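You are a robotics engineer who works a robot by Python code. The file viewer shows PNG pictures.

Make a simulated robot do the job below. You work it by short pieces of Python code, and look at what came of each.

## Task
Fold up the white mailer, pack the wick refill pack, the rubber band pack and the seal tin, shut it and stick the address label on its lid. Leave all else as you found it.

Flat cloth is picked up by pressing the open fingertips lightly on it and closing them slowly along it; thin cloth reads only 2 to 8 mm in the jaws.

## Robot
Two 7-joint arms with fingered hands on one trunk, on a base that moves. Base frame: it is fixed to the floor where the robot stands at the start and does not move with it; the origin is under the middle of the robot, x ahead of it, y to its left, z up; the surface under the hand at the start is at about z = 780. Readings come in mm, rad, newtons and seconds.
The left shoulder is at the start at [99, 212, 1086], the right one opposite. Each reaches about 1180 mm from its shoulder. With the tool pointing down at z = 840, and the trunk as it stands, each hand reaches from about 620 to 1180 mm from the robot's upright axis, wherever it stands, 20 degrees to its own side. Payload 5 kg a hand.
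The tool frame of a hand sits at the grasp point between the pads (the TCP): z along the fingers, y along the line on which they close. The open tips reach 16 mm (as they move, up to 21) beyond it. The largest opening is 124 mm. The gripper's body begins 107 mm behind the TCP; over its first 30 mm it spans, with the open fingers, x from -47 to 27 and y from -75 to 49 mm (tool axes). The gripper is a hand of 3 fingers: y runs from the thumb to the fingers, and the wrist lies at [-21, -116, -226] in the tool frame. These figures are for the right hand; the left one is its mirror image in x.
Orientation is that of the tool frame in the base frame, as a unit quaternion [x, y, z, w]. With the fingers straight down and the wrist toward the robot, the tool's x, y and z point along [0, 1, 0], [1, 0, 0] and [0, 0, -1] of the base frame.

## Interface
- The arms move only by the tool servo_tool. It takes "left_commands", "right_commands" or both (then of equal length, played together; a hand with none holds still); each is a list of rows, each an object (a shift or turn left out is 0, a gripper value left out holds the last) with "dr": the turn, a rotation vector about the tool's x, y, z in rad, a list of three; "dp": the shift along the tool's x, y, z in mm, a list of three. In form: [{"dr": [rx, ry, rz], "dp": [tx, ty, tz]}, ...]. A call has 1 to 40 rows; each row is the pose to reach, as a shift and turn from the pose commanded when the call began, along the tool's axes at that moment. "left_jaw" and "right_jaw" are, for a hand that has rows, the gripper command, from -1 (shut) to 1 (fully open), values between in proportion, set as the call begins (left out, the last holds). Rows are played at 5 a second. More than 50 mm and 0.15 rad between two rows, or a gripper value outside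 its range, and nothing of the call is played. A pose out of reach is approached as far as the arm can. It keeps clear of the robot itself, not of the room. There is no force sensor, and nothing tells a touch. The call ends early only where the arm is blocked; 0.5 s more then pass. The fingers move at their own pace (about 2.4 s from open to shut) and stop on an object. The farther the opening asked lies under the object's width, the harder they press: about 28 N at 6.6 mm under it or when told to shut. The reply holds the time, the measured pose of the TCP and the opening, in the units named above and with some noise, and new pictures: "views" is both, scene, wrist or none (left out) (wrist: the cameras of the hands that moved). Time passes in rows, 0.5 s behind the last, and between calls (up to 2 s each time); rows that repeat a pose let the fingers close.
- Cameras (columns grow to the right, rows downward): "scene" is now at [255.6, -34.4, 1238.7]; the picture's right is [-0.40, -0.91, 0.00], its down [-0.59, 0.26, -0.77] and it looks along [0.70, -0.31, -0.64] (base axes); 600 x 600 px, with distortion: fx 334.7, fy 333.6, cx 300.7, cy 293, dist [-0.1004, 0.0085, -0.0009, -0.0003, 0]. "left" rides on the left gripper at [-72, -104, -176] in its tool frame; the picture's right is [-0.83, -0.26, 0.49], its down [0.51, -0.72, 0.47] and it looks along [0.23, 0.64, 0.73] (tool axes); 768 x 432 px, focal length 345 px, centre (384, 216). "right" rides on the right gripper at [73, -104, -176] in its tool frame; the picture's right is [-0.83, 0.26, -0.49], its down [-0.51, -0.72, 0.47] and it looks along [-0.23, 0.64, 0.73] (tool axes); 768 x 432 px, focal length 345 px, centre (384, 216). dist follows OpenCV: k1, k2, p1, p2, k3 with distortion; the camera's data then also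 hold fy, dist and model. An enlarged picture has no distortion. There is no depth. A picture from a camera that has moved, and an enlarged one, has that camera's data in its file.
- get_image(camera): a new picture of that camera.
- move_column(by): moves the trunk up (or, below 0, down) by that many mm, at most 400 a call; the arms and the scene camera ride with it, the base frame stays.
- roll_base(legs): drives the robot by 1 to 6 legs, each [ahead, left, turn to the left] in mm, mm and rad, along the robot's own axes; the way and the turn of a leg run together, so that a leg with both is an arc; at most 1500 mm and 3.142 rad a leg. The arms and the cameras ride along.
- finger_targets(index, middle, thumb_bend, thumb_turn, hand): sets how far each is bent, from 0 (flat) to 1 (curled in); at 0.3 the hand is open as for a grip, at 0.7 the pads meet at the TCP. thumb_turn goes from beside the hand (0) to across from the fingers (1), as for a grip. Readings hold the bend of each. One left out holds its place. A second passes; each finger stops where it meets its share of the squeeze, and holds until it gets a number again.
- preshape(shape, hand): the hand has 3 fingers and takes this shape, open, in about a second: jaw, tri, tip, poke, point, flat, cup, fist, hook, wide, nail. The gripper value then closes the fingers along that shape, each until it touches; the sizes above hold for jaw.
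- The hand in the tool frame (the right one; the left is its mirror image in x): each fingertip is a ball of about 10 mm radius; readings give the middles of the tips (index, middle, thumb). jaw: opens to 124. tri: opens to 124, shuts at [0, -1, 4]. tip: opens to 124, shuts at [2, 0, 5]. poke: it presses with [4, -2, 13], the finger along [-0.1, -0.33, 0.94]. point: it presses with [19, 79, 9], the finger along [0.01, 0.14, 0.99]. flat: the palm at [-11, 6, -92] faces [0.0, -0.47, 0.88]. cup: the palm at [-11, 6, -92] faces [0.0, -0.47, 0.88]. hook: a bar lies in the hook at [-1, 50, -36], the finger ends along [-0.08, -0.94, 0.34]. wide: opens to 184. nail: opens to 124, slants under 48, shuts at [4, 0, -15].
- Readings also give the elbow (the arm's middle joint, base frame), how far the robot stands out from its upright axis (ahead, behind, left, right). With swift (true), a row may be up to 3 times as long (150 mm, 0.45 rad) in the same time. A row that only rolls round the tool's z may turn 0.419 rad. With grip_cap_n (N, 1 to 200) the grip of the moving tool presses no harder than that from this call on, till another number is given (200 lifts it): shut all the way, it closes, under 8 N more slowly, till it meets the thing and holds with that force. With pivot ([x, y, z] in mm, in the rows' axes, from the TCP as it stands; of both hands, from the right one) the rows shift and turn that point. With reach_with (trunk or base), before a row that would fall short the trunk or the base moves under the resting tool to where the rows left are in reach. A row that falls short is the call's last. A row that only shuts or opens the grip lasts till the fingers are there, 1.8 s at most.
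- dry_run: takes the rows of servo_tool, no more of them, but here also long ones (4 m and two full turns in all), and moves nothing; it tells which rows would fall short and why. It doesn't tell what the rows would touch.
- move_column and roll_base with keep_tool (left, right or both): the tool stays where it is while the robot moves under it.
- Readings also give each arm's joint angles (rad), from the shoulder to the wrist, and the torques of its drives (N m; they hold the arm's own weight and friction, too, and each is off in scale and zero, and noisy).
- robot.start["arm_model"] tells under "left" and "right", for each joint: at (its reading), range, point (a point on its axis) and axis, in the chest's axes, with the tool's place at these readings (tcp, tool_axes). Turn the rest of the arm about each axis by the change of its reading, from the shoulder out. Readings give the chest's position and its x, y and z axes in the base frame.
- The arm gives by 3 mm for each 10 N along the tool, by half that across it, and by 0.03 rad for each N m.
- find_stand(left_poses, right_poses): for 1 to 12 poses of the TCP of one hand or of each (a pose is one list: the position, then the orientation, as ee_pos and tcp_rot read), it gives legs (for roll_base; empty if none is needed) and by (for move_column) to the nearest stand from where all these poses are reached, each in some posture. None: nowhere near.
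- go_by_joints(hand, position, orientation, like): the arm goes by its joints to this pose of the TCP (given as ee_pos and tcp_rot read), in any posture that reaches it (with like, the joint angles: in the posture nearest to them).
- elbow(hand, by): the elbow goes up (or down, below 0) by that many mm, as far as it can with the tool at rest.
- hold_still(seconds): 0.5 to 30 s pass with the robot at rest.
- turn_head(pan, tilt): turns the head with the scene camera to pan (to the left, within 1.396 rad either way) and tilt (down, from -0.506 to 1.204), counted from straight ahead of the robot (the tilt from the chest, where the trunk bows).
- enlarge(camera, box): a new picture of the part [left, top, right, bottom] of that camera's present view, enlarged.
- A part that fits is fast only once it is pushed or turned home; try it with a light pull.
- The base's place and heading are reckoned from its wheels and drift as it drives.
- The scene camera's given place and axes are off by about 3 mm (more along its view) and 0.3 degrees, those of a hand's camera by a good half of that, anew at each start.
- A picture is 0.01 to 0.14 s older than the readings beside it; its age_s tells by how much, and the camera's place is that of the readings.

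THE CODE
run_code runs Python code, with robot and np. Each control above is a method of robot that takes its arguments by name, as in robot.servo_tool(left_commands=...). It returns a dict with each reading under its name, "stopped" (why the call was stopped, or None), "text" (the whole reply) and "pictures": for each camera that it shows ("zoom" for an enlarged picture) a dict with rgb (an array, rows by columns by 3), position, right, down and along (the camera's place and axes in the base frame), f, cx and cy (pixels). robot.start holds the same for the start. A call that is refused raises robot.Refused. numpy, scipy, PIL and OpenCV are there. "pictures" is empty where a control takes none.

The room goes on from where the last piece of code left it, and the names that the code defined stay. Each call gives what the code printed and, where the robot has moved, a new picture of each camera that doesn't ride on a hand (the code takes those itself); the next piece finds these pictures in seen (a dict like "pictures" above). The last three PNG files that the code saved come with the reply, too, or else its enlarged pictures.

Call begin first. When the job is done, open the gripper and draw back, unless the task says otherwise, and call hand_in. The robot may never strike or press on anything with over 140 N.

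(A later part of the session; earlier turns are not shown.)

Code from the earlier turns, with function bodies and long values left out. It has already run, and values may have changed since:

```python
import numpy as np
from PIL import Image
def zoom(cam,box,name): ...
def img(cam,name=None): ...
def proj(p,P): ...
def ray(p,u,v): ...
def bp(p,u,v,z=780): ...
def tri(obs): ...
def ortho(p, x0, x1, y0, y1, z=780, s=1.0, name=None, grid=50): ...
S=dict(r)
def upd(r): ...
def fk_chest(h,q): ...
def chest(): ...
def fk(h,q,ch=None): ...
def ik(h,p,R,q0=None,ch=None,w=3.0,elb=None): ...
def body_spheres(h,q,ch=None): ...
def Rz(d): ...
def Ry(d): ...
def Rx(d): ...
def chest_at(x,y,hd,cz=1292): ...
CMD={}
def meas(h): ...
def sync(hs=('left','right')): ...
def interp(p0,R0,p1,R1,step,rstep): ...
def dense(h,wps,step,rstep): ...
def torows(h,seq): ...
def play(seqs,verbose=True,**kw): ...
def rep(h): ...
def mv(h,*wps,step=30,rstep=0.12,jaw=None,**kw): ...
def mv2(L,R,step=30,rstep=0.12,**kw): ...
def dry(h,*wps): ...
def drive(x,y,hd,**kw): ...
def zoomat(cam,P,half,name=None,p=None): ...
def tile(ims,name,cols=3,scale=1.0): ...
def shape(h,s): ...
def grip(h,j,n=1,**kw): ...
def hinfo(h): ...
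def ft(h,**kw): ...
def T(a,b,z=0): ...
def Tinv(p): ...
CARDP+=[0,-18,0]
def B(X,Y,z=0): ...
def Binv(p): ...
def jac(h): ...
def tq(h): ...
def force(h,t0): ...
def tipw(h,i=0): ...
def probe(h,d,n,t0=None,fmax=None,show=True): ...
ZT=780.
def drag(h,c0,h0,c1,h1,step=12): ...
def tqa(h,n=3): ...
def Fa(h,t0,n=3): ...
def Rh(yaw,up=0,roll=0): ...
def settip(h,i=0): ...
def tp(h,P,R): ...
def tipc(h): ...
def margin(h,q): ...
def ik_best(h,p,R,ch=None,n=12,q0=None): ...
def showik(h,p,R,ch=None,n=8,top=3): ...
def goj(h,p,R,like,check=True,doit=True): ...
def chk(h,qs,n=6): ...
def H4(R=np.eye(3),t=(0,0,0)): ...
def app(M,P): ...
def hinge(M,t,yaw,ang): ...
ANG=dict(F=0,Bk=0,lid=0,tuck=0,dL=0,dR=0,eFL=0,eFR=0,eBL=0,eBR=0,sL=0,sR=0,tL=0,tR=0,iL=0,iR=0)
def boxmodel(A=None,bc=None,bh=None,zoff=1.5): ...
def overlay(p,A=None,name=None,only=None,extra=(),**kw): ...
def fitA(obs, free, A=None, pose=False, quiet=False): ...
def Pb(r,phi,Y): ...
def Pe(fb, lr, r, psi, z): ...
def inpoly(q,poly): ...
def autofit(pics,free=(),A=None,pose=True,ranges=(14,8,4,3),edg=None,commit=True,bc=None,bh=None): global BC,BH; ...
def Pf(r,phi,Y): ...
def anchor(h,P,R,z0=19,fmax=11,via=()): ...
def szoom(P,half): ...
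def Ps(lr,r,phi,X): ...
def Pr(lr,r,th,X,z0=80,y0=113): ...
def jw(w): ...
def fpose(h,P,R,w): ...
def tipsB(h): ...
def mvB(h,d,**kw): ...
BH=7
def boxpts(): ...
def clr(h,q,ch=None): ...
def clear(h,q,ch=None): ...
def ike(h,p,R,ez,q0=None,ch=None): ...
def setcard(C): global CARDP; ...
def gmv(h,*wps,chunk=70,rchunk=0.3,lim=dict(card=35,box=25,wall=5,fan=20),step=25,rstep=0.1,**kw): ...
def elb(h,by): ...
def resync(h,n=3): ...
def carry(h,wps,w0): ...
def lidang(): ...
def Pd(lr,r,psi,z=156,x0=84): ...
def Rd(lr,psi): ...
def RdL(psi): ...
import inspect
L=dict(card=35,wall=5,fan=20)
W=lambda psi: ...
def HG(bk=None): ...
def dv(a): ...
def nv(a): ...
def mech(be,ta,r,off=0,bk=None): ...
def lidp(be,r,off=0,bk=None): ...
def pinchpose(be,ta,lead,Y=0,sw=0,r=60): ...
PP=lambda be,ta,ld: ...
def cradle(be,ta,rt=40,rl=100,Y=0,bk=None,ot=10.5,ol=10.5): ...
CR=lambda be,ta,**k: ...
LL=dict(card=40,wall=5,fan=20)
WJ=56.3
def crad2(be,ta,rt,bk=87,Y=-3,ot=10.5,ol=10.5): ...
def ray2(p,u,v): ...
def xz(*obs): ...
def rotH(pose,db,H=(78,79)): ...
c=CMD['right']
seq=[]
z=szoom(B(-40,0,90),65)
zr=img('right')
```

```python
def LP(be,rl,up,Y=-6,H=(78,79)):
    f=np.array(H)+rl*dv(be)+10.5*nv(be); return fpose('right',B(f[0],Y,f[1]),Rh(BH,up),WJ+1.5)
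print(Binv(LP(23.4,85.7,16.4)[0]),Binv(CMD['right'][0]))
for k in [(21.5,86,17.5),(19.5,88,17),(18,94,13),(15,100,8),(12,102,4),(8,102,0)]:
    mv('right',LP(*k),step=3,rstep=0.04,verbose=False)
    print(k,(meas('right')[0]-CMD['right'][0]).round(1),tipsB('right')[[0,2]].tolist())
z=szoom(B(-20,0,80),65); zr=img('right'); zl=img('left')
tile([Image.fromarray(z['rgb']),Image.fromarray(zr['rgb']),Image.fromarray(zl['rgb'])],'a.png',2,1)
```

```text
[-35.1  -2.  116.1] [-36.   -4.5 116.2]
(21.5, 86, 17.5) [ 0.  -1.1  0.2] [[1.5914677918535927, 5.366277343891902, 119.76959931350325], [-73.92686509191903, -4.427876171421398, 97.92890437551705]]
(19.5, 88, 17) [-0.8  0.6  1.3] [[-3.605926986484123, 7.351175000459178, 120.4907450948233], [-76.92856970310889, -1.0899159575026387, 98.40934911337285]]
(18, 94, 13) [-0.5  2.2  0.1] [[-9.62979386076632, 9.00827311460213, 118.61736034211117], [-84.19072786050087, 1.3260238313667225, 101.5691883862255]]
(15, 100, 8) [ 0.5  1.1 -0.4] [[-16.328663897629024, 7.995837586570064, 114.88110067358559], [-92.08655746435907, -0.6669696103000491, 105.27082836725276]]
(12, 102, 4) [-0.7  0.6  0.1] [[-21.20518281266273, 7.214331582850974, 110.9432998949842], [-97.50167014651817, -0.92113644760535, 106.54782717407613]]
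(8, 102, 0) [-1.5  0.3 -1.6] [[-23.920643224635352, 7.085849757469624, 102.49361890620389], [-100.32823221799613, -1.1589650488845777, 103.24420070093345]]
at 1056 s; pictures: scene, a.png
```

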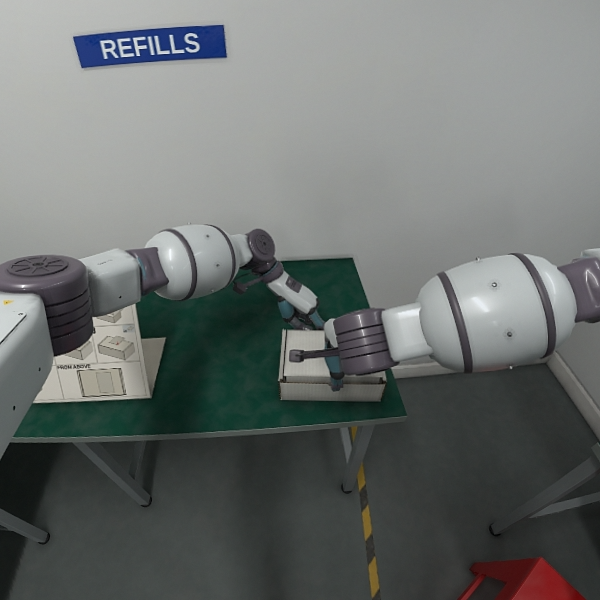

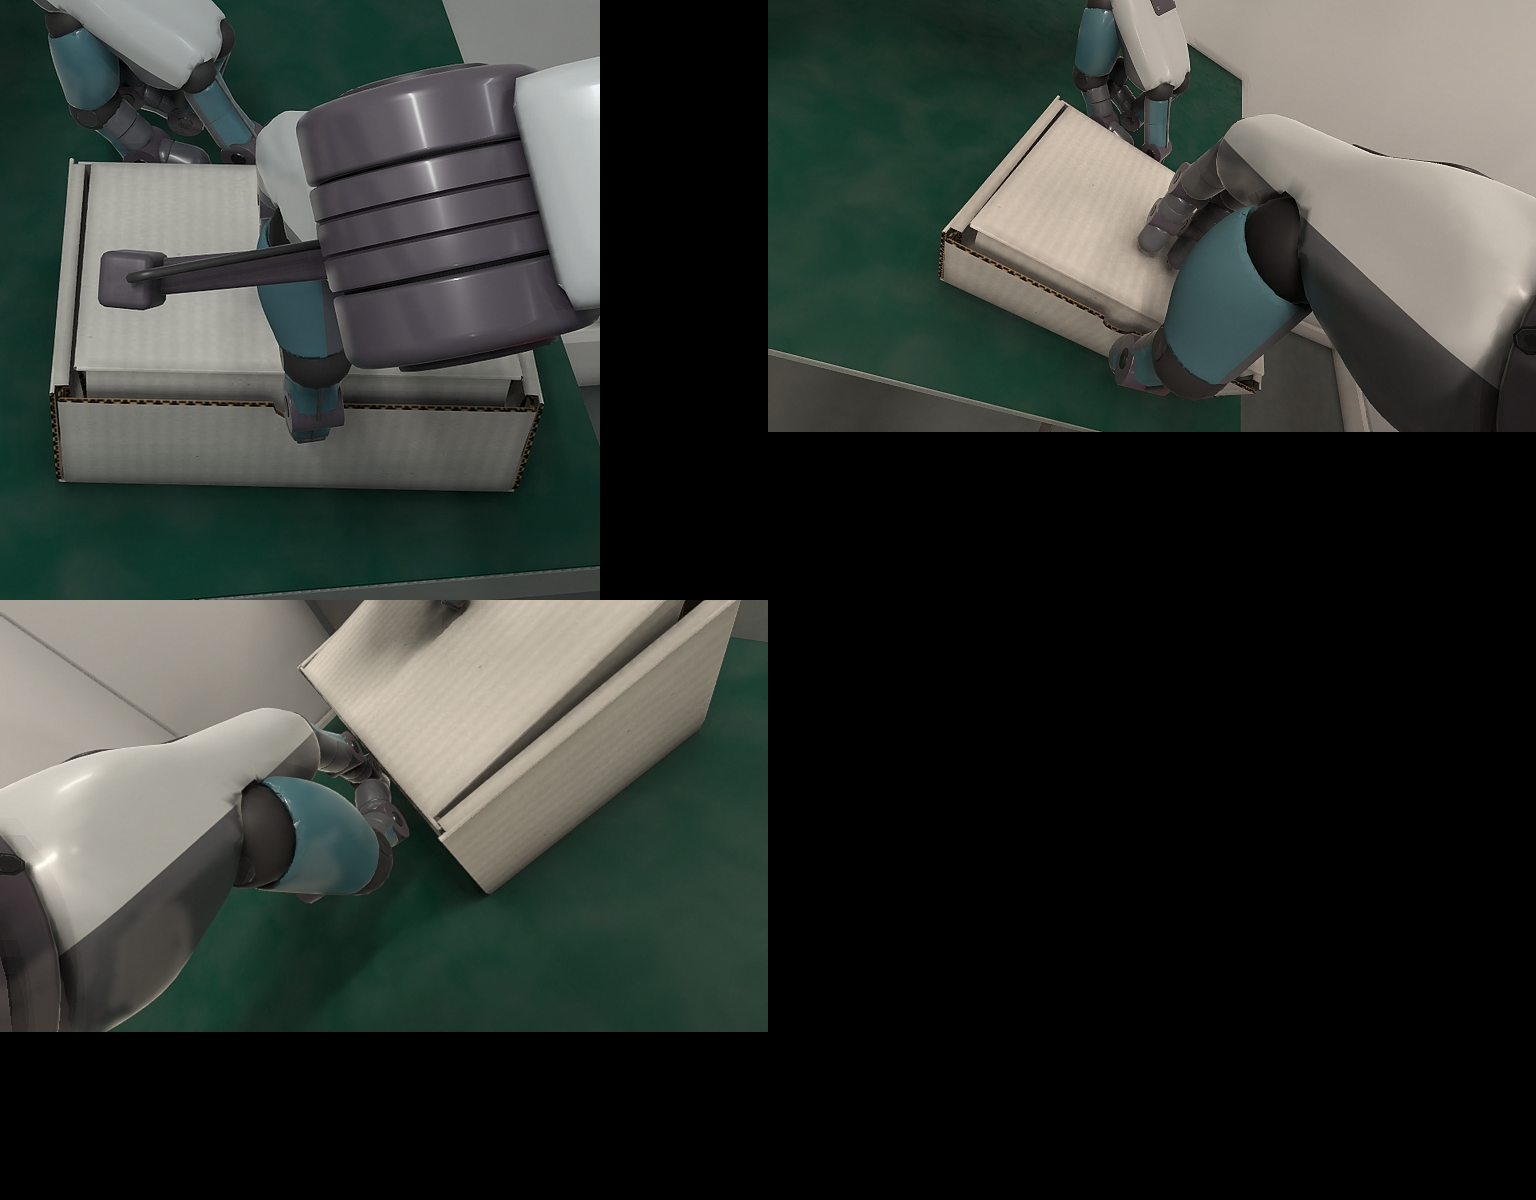

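```python
t0R=tqa('right',3)
probe('right',[0,0,-2],12,t0=t0R,fmax=10)
z=szoom(B(-20,0,80),65); zr=img('right'); zl=img('left')
tile([Image.fromarray(z['rgb']),Image.fromarray(zr['rgb']),Image.fromarray(zl['rgb'])],'a.png',2,1)
```

```text
[ 565.1 -692.6  886.2] [-1.4  0.7  0. ] F [-0.6 -0.2  3.3] tips z [881.9 881.4 883. ] 56.4
[ 565.1 -692.6  884.2] [-0.3  1.8  0.6] F [1.2 0.9 0.4] tips z [879.8 880.1 881.5] 57.1
[ 565.1 -692.6  882.2] [ 0.6  0.5 -0.6] F [ 0.6  0.2 -0.1] tips z [877.4 876.9 878.4] 57.4
[ 565.1 -692.6  880.2] [-0.6 -0.8  0.3] F [0.8 1.1 1.3] tips z [874.9 875.8 877.3] 57.1
[ 565.1 -692.6  878.2] [-0.7  0.6 -0.4] F [-1.2  0.4  2.4] tips z [872.7 872.3 874.6] 55.4
[ 565.1 -692.6  876.2] [-1.5  0.3 -0.1] F [-1.3 -0.3  4.1] tips z [871.1 872.1 872.7] 57.0
[ 565.1 -692.6  874.2] [-0.8 -1.2  0.7] F [ 0.3 -0.4  1.7] tips z [870.6 871.5 871.7] 57.3
[ 565.1 -692.6  872.2] [-0.8 -1.3  2.4] F [ 0.1 -1.   5.2] tips z [869.4 871.3 871.2] 56.3
[ 565.1 -692.6  870.2] [0.2 1.3 2.7] F [ 0.3 -0.5  7.8] tips z [868.1 869.9 869.3] 56.3
[ 565.1 -692.6  868.2] [-1.   0.5  4.5] F [-1.1 -1.3 11.8] tips z [868.9 869.9 868.9] 57.3
at 1062 s; pictures: scene, a.png
```

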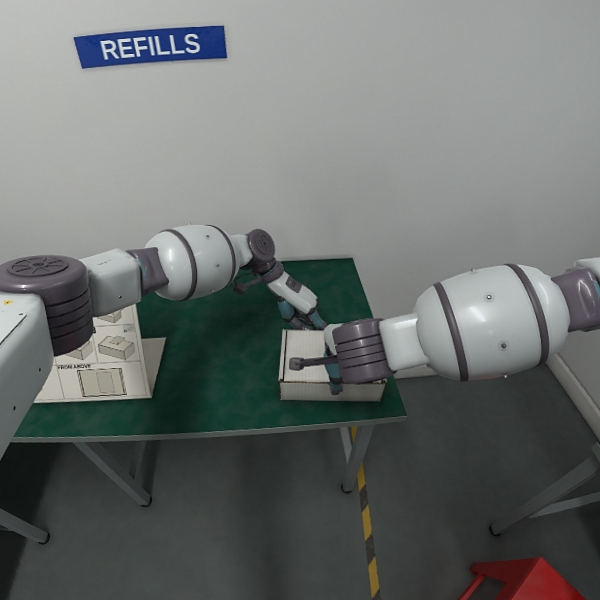

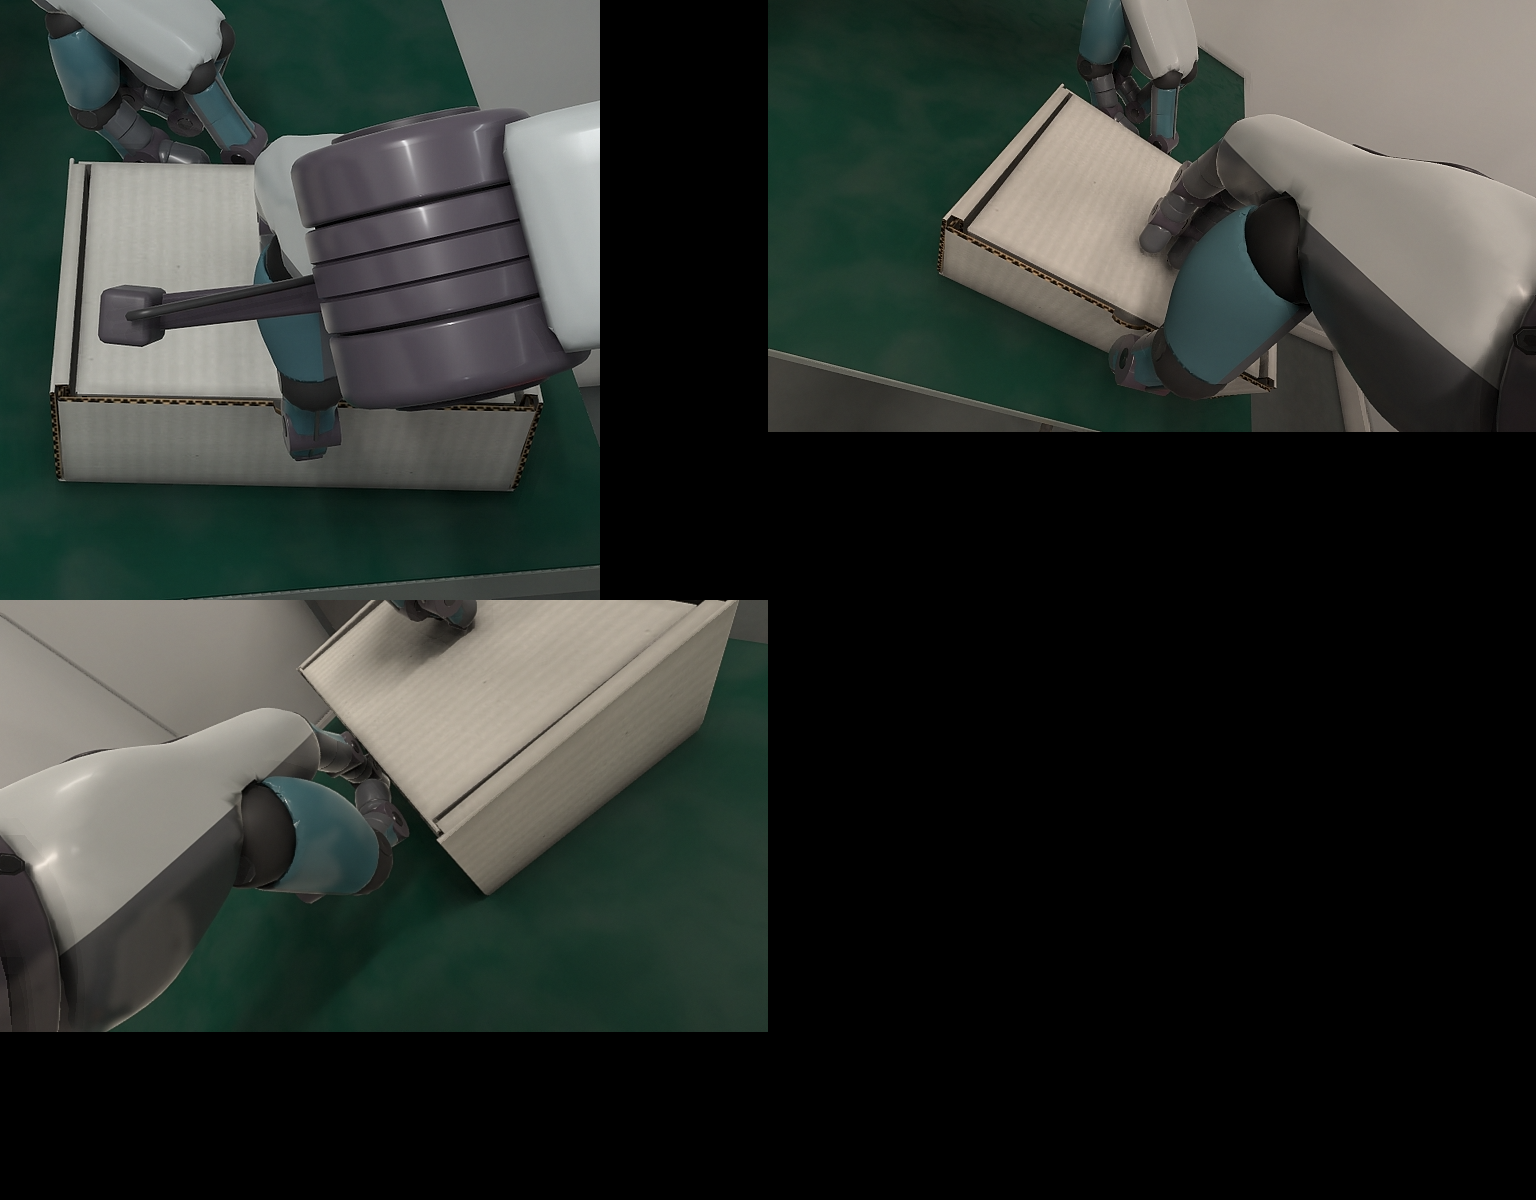

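```python
mvB('right',[0,0,14],step=2)
mvB('right',[0,0,20],step=6)
zl=img('left')
mvB('left',[20,0,0],step=8)
gmv('right',(B(-40,-120,250),Rh(BH+10,5)),lim=L)
upd(robot.hold_still(seconds=5))
z=szoom(B(0,0,60),65); zr=img('right'); zl2=img('left')
tile([Image.fromarray(k['rgb']) for k in (z,zr,zl,zl2)],'a.png',2,1)
```

```text
right pos [ 565.4 -693.2  882.5] err [ 0.3 -0.6  0.3] rerr [-3. -0. -1.] w 56.4 clr card 386 cam, box -15 fing, fan 246 upper, wall 462 fing, table 138 thumb q [1.93, 0.69, -2.06, 2.15, 0.6, -1.24, 1.8]
right pos [ 564.  -691.6  901.9] err [-1.1  1.  -0.3] rerr [-3. -0. -1.] w 56.4 clr card 393 cam, box -29 fing, fan 251 upper, wall 461 fing, table 160 thumb q [1.96, 0.7, -2.05, 2.17, 0.64, -1.25, 1.78]
left pos [ 763.8 -597.4  808.3] err [ 0.4  1.  -1.5] rerr [2. 6. 2.] w 118.9 clr card 97 fore, box 43 fing, fan 779 fing, wall 218 fore, table 67 thumb q [1.68, 0.31, -1.72, 0.89, 2.2, -1.08, -1.47]
right pos [ 590.  -808.7 1029.6] err [-0.3  1.  -0.4] rerr [-3.  3.  1.] w 56.4 clr card 529 fing, box 99 fing, fan 199 upper, wall 460 fing, table 282 thumb q [2.26, 1.06, -2.08, 2.28, 0.8, -1.01, 1.35]
elbow [296.3, -1249.6, 1364.6]
at 1076 s; pictures: scene, a.png
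```

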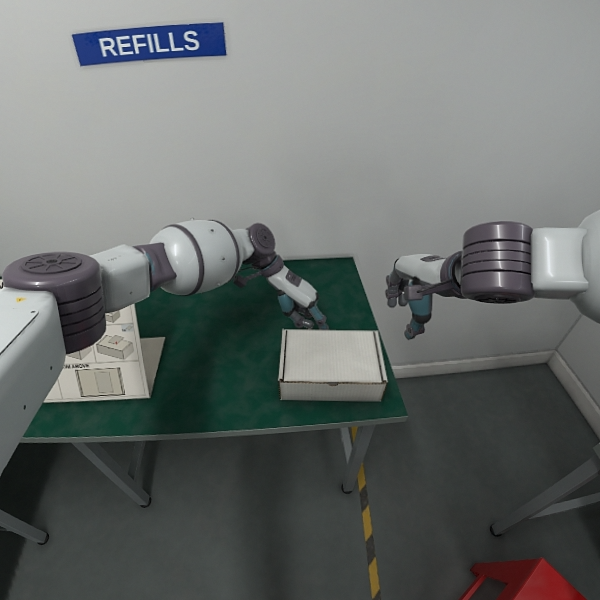

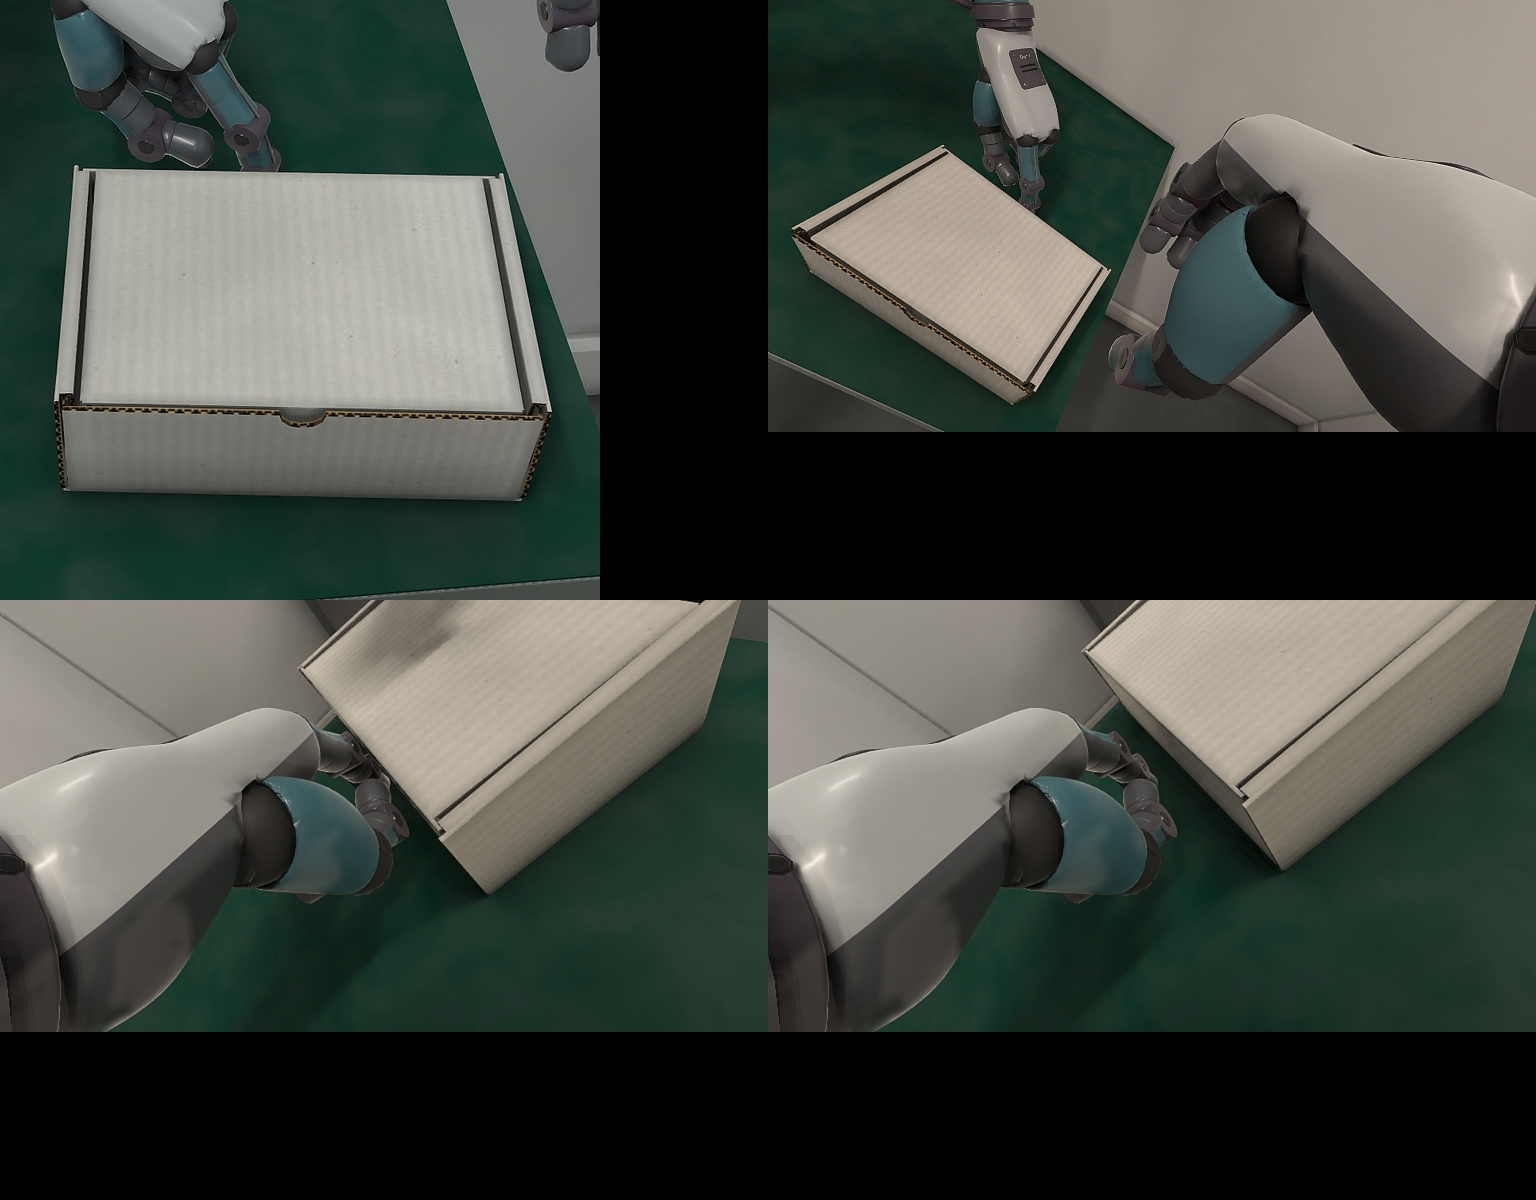

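```python
ANG.update(Bk=89,lid=91,tuck=88,dL=90,dR=90); BOXP=boxpts()
mv('left',tp('left',B(118,20,70),Rh(BH-100)),step=15)
gmv('left',tp('left',B(120,30,150),Rh(BH-88)),tp('left',B(60,100,260),Rh(BH-60)),tp('left',B(-30,150,400),Rh(BH-25,10)),lim=LL)
print(S['stands out'],S['chest position'],S['trunk travel left (down, up)'])
r=upd(robot.turn_head(pan=0.75,tilt=0.6))
z=szoom(np.array([560,-150,880]),75)
Image.fromarray(z['rgb']).resize((1000,1000),Image.LANCZOS).save('a.png')
```

```text
left pos [ 771.8 -589.1  850.7] err [-0.4 -0.6  0.9] rerr [ 4.  4. -2.] w 118.9 clr card 99 fore, box 59 fing, fan 783 fing, wall 212 fore, table 107 thumb q [1.72, 0.34, -1.7, 0.93, 2.19, -1.1, -1.41]
left pos [ 526.  -491.3 1164.1] err [ 0.2  0.6 -2.1] rerr [-3. -1. -3.] w 118.9 clr card 310 fing, box 356 thumb, fan 855 cam, wall 484 fing, table 411 thumb q [2.44, 1.07, -2.01, 2.37, 1.05, -0.89, 1.08]
elbow [183.4, -26.5, 1427.0]
[712.0, 260.0, 700.0, 698.0] [-22.3, -656.3, 1318.9] [-497.0, 67.0]
at 1089 s; pictures: scene, a.png
```

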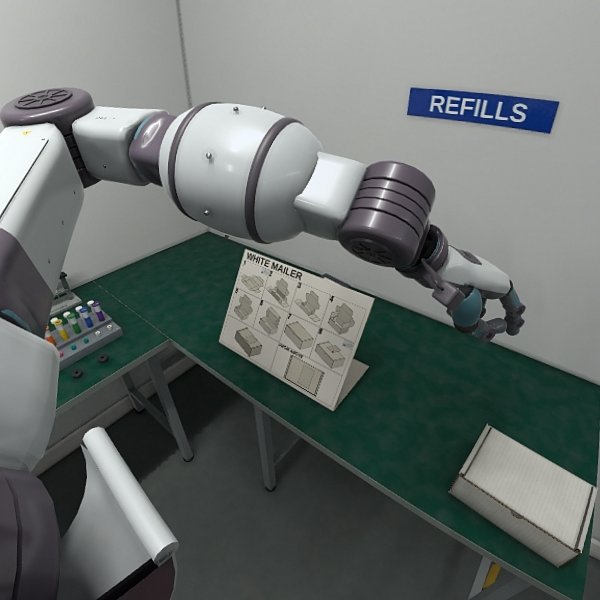

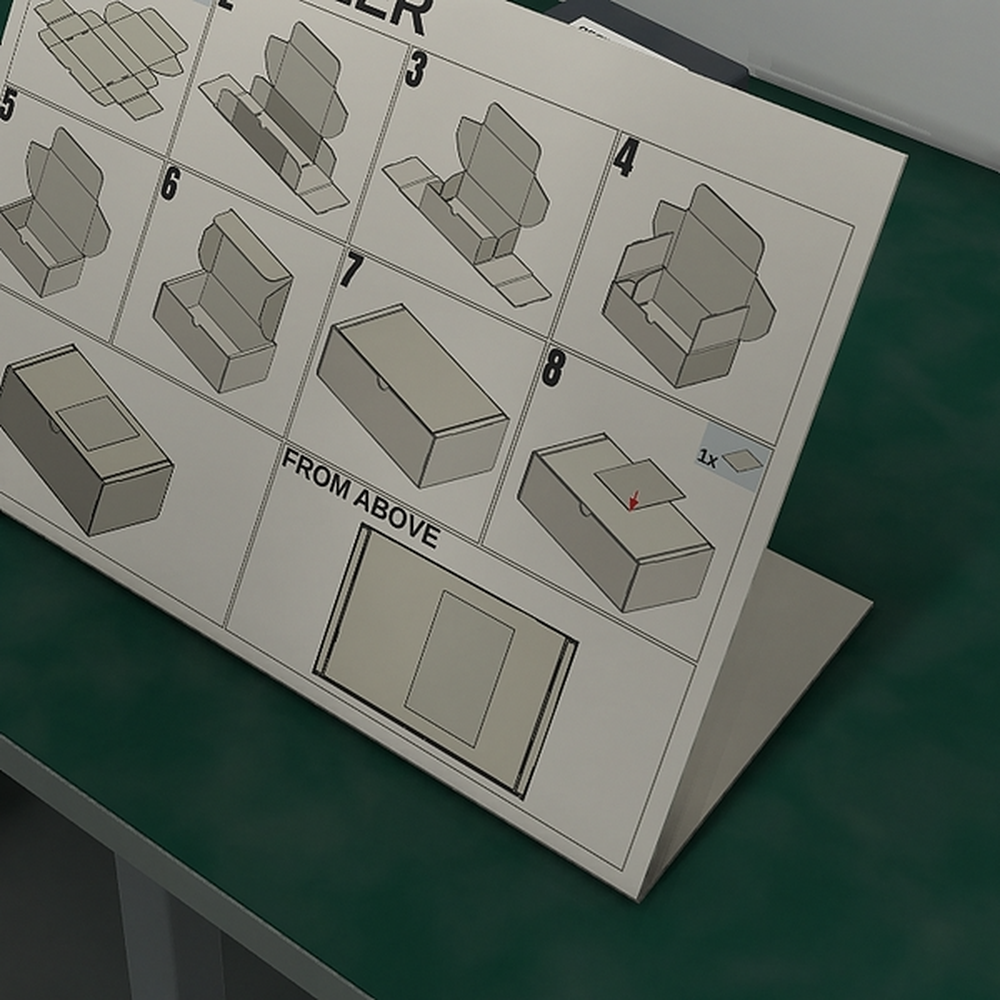

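```python
import cv2
Hm=cv2.getPerspectiveTransform(np.float32([[362,523],[577,641],[523,798],[313,670]]),np.float32([[77,116.5],[77,-116.5],[-77,-116.5],[-77,116.5]]))
print(cv2.perspectiveTransform(np.float32([[[444,590],[515,629],[475,747],[405,705]]]),Hm))
q=np.array(S['left_joint angles'])
for p,R in [(np.array([700,-400,1150]),Rh(10,10)),(np.array([820,-330,1120]),Rh(45,10)),(np.array([850,-250,1050]),Rh(65,15))]:
    q,e=ik('left',p,R,q,w=1); print(np.round(q,2).tolist(),'e%.0f'%e,fk('left',q)[0][3].round(),clear('left',q))
```

```text
[[[ 58.2  16.8]
  [ 58.6 -59.3]
  [-58.9 -59.5]
  [-59.1  17. ]]]
[2.35, 0.89, -2.03, 1.98, 0.95, -1.1, 1.41] e0 [ 263.  -74. 1434.] card 207 thumb, box 354 thumb, fan 888 cam, wall 295 fing, table 397 thumb
[2.24, 0.64, -2.04, 1.53, 1.0, -1.36, 1.72] e0 [ 354. -160. 1422.] card 185 thumb, box 352 thumb, fan 958 cam, wall 173 fing, table 367 thumb
[2.11, 0.55, -2.09, 1.29, 0.96, -1.47, 1.93] e0 [ 389. -195. 1376.] card 144 palm, box 348 thumb, fan 990 upper, wall 144 fing, table 291 thumb
at 1089 s; pictures: none, as the robot has not moved
```

```python
gmv('left',(np.array([700,-400,1150]),Rh(10,10)),(np.array([820,-330,1120]),Rh(45,10)),lim=LL)
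shape('left','jaw')
LC=np.array([820,65,858])
f1=img('left'); d1=zoomat('left',LC,90,p=f1)
gmv('left',(np.array([800,-240,1000]),Rh(62,20)),lim=LL)
f2=img('left'); d2=zoomat('left',LC,100,p=f2)
tile([Image.fromarray(k['rgb']) for k in (f1,d1,f2,d2)],'a.png',2,1)
```

```text
left pos [ 821.1 -330.8 1119.9] err [ 1.1 -0.8 -0.1] rerr [ 3.  4. -1.] w 118.9 clr card 187 thumb, box 351 thumb, fan 956 cam, wall 173 fing, table 367 thumb q [2.17, 0.66, -1.93, 1.53, 0.95, -1.42, 1.68]
elbow [358.1, -151.3, 1398.5]
left pos [ 801.  -241.3  999.5] err [ 1.  -1.3 -0.5] rerr [-2.  5.  1.] w 118.0 clr card 69 palm, box 295 cam, fan 964 fore, wall 194 fing, table 233 thumb q [2.02, 0.66, -2.04, 1.49, 0.74, -1.54, 2.02]
elbow [363.9, -152.3, 1337.6]
at 1101 s; pictures: scene, a.png
```

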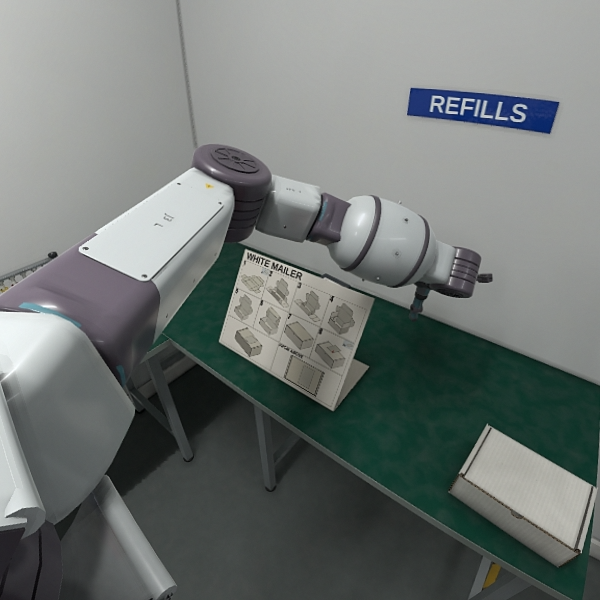

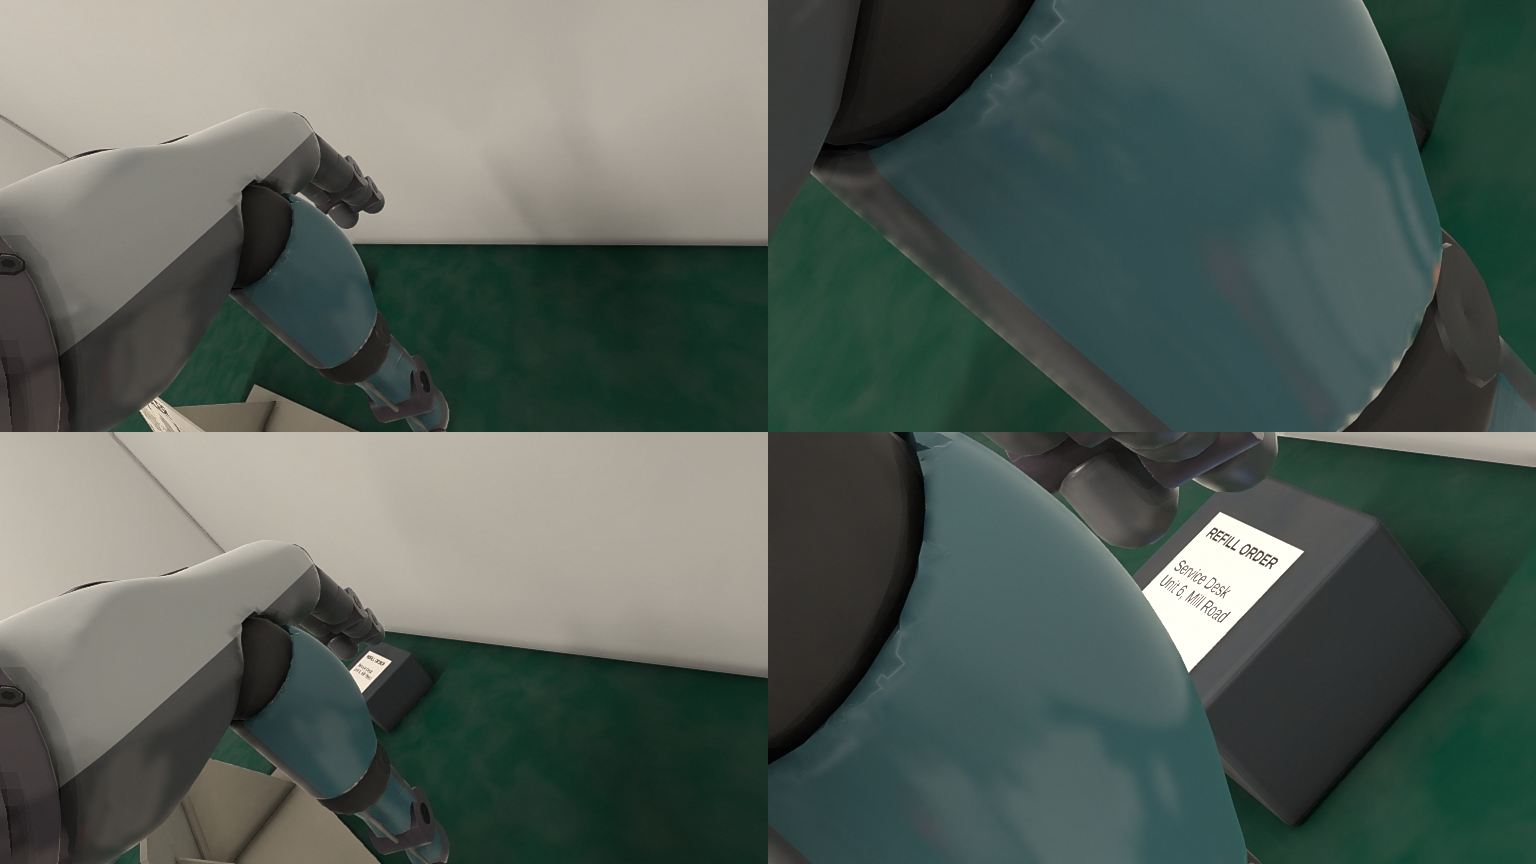

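```python
gmv('left',(np.array([850,-260,1030]),Rh(90,10)),lim=LL)
f1=img('left'); d1=zoomat('left',LC-[0,0,20],100,p=f1)
gmv('left',(np.array([860,-200,930]),Rh(95,25)),lim=LL)
f2=img('left'); d2=zoomat('left',LC-[0,0,20],110,p=f2)
tile([Image.fromarray(k['rgb']) for k in (f1,d1,f2,d2)],'a.png',2,1)
```

```text
left pos [ 851.6 -262.9 1028.7] err [ 1.6 -2.9 -1.3] rerr [-2.  4. -4.] w 118.0 clr card 153 palm, box 341 thumb, fan 968 upper, wall 109 cam, table 276 thumb q [1.96, 0.41, -1.87, 0.96, 1.04, -1.74, 2.04]
elbow [423.8, -255.7, 1316.1]
left pos [ 860.6 -201.3  930.9] err [ 0.6 -1.3  0.9] rerr [-0.  1.  1.] w 118.0 clr card 85 fore, box 257 fore, fan 939 upper, wall 82 cam, table 161 thumb q [1.78, 0.24, -1.99, 0.58, 0.88, -1.68, 2.05]
elbow [442.9, -333.9, 1231.3]
at 1105 s; pictures: scene, a.png
```

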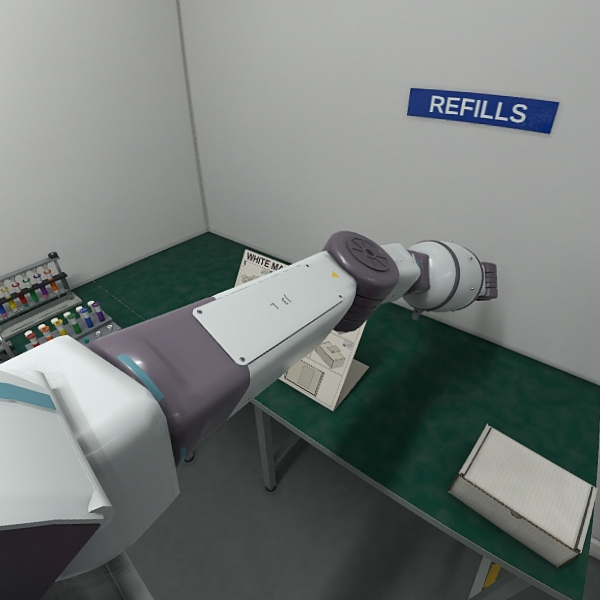

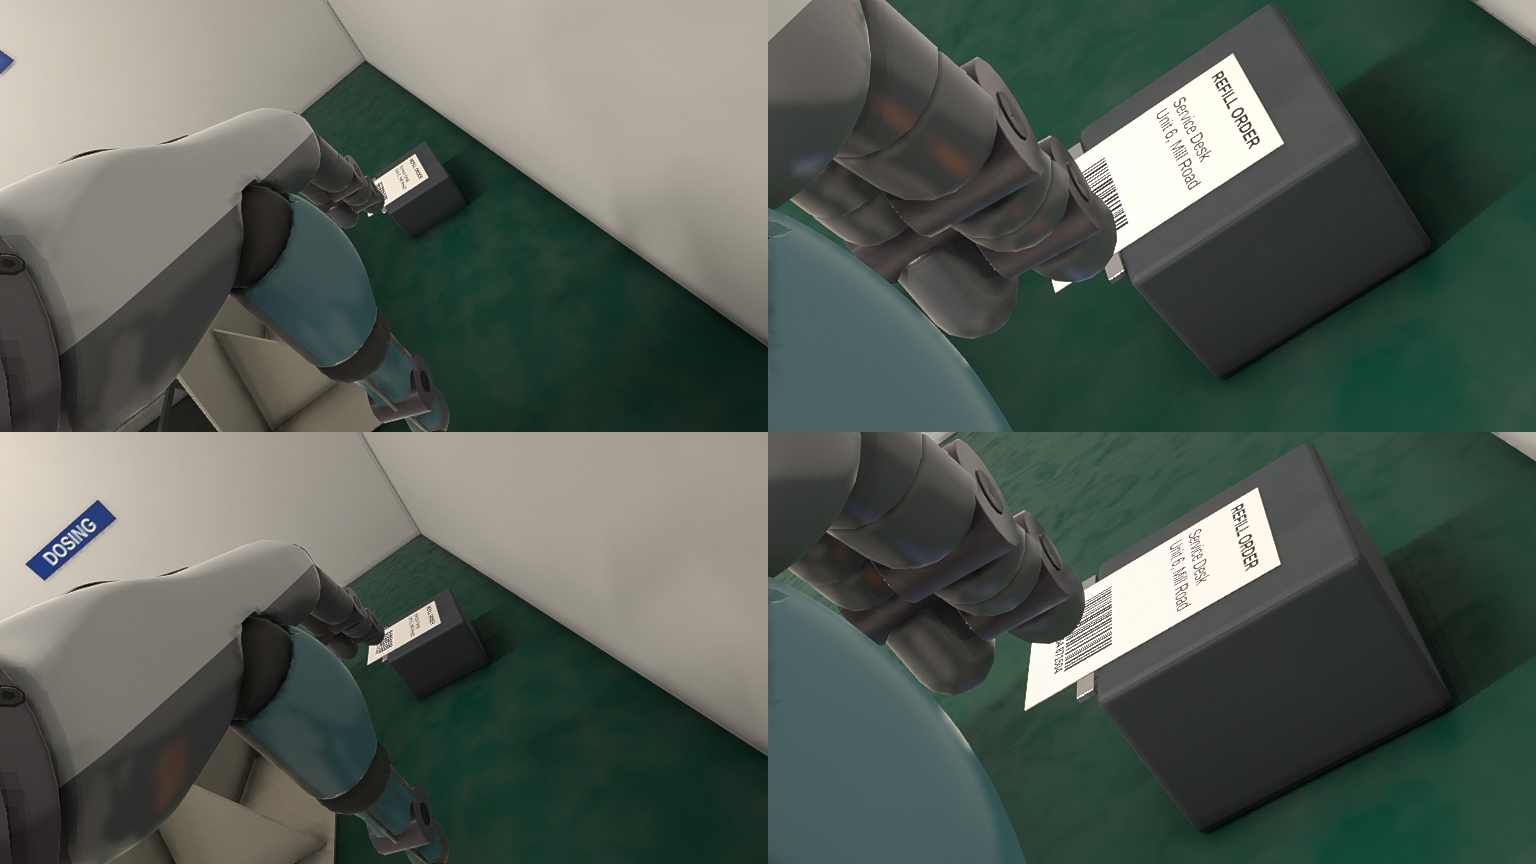

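```python
gmv('left',(np.array([840,-200,1060]),Rh(95,10)),(np.array([770,-90,1110]),Rh(98,-5)),lim=LL)
f3=img('left'); d3=zoomat('left',LC-[0,0,10],110,p=f3)
tile([Image.fromarray(k['rgb']) for k in (f3,d3)],'a.png',2,1)
for n,a,b in [('FL',(465,54),(490,56)),('FR',(516,143),(513,132)),('NR',(287,293),(257,278)),('dispFRbot',(457,378),(438,399)),('dispBRbot',(665,247),(684,272))]:
    print(n,tri([(d1,*a),(d2,*b)]))
```

```text
left pos [ 770.5  -91.  1109.4] err [ 0.5 -1.  -0.6] rerr [3. 0. 3.] w 118.0 clr card 145 fing, box 517 thumb, fan 1015 upper, wall 142 cam, table 365 fing q [2.06, 0.77, -1.77, 1.11, 1.18, -1.74, 1.93]
elbow [327.6, -111.3, 1357.3]
FL (array([885.2, 108.5, 859.2]), array([0., 0.]))
FR (array([887.6,  33.2, 859. ]), array([0.1, 0.1]))
NR (array([773.7,  29.9, 858.9]), array([0.1, 0.1]))
dispFRbot (array([810.7,   8.6, 785.8]), array([0., 0.]))
dispBRbot (array([915.2,  13.2, 785.5]), array([0.2, 0.2]))
at 1109 s; pictures: scene, a.png
```

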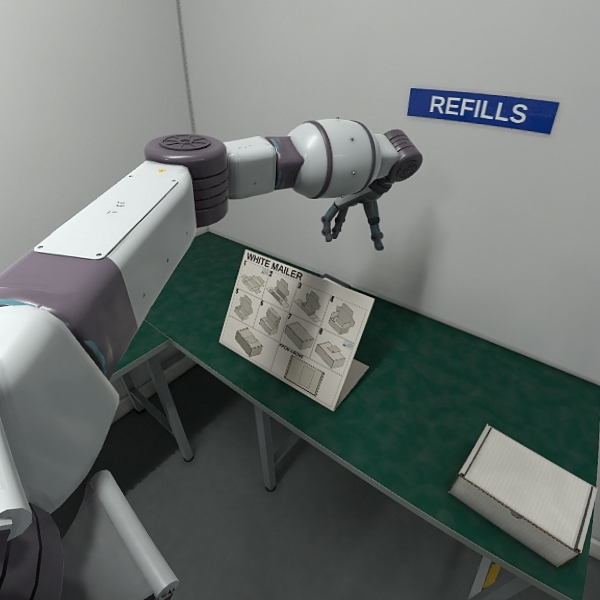

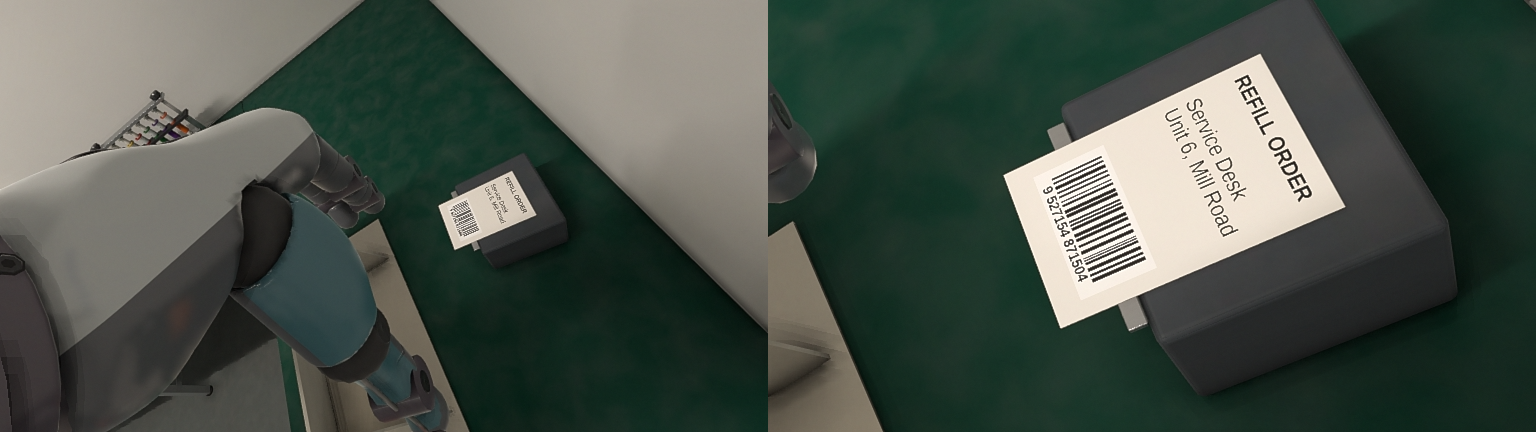

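```python
o={'FL':[(d1,465,54),(d2,490,56),(d3,493,54)],'FR':[(d1,516,143),(d2,513,132),(d3,577,208)],'NR':[(d1,287,293),(d2,257,278),(d3,292,329)],'NL':[(d2,263,212),(d3,235,175)],
'barRn':[(d2,309,265),(d3,360,325)],'barRf':[(d2,324,257),(d3,378,319)],'dFRb':[(d1,457,378),(d2,438,399),(d3,438,394)],'dBRb':[(d1,665,247),(d2,684,272),(d3,689,294)]}
LAB={}
for n,v in o.items():
    X,e=tri(v); LAB[n]=X; print(n,X,e)
print('plate far-left corner',bp(f3,377,220,783), 'plate edge',bp(f3,470,430,783),'gusset foot',bp(f3,388,258,783),bp(f3,440,410,783))
print('barL',bp(d3,279,131,857),'body front top L',bp(d3,293,108,855),'body front top R',bp(d3,392,335,853))
for k in ('gus',): pass
Image.fromarray(f3['rgb']).resize((1536,864),Image.LANCZOS).save('a.png')
Image.fromarray(f1['rgb']).resize((1536,864),Image.LANCZOS).save('b.png')
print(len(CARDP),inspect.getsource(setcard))
```

```text
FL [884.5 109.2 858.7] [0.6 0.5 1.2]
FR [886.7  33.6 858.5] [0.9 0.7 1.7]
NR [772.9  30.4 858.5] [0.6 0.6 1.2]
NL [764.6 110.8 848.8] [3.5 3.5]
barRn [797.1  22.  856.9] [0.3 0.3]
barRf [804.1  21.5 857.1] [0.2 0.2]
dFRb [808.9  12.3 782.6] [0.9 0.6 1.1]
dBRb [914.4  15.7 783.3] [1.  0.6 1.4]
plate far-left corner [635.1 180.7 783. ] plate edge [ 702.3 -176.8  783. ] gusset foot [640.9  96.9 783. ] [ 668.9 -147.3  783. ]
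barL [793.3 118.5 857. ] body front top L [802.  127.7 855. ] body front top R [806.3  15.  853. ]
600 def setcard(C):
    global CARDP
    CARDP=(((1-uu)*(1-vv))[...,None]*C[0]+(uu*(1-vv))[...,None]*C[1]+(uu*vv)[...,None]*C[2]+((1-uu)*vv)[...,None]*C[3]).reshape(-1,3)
at 1109 s; pictures: a.png, b.png
```

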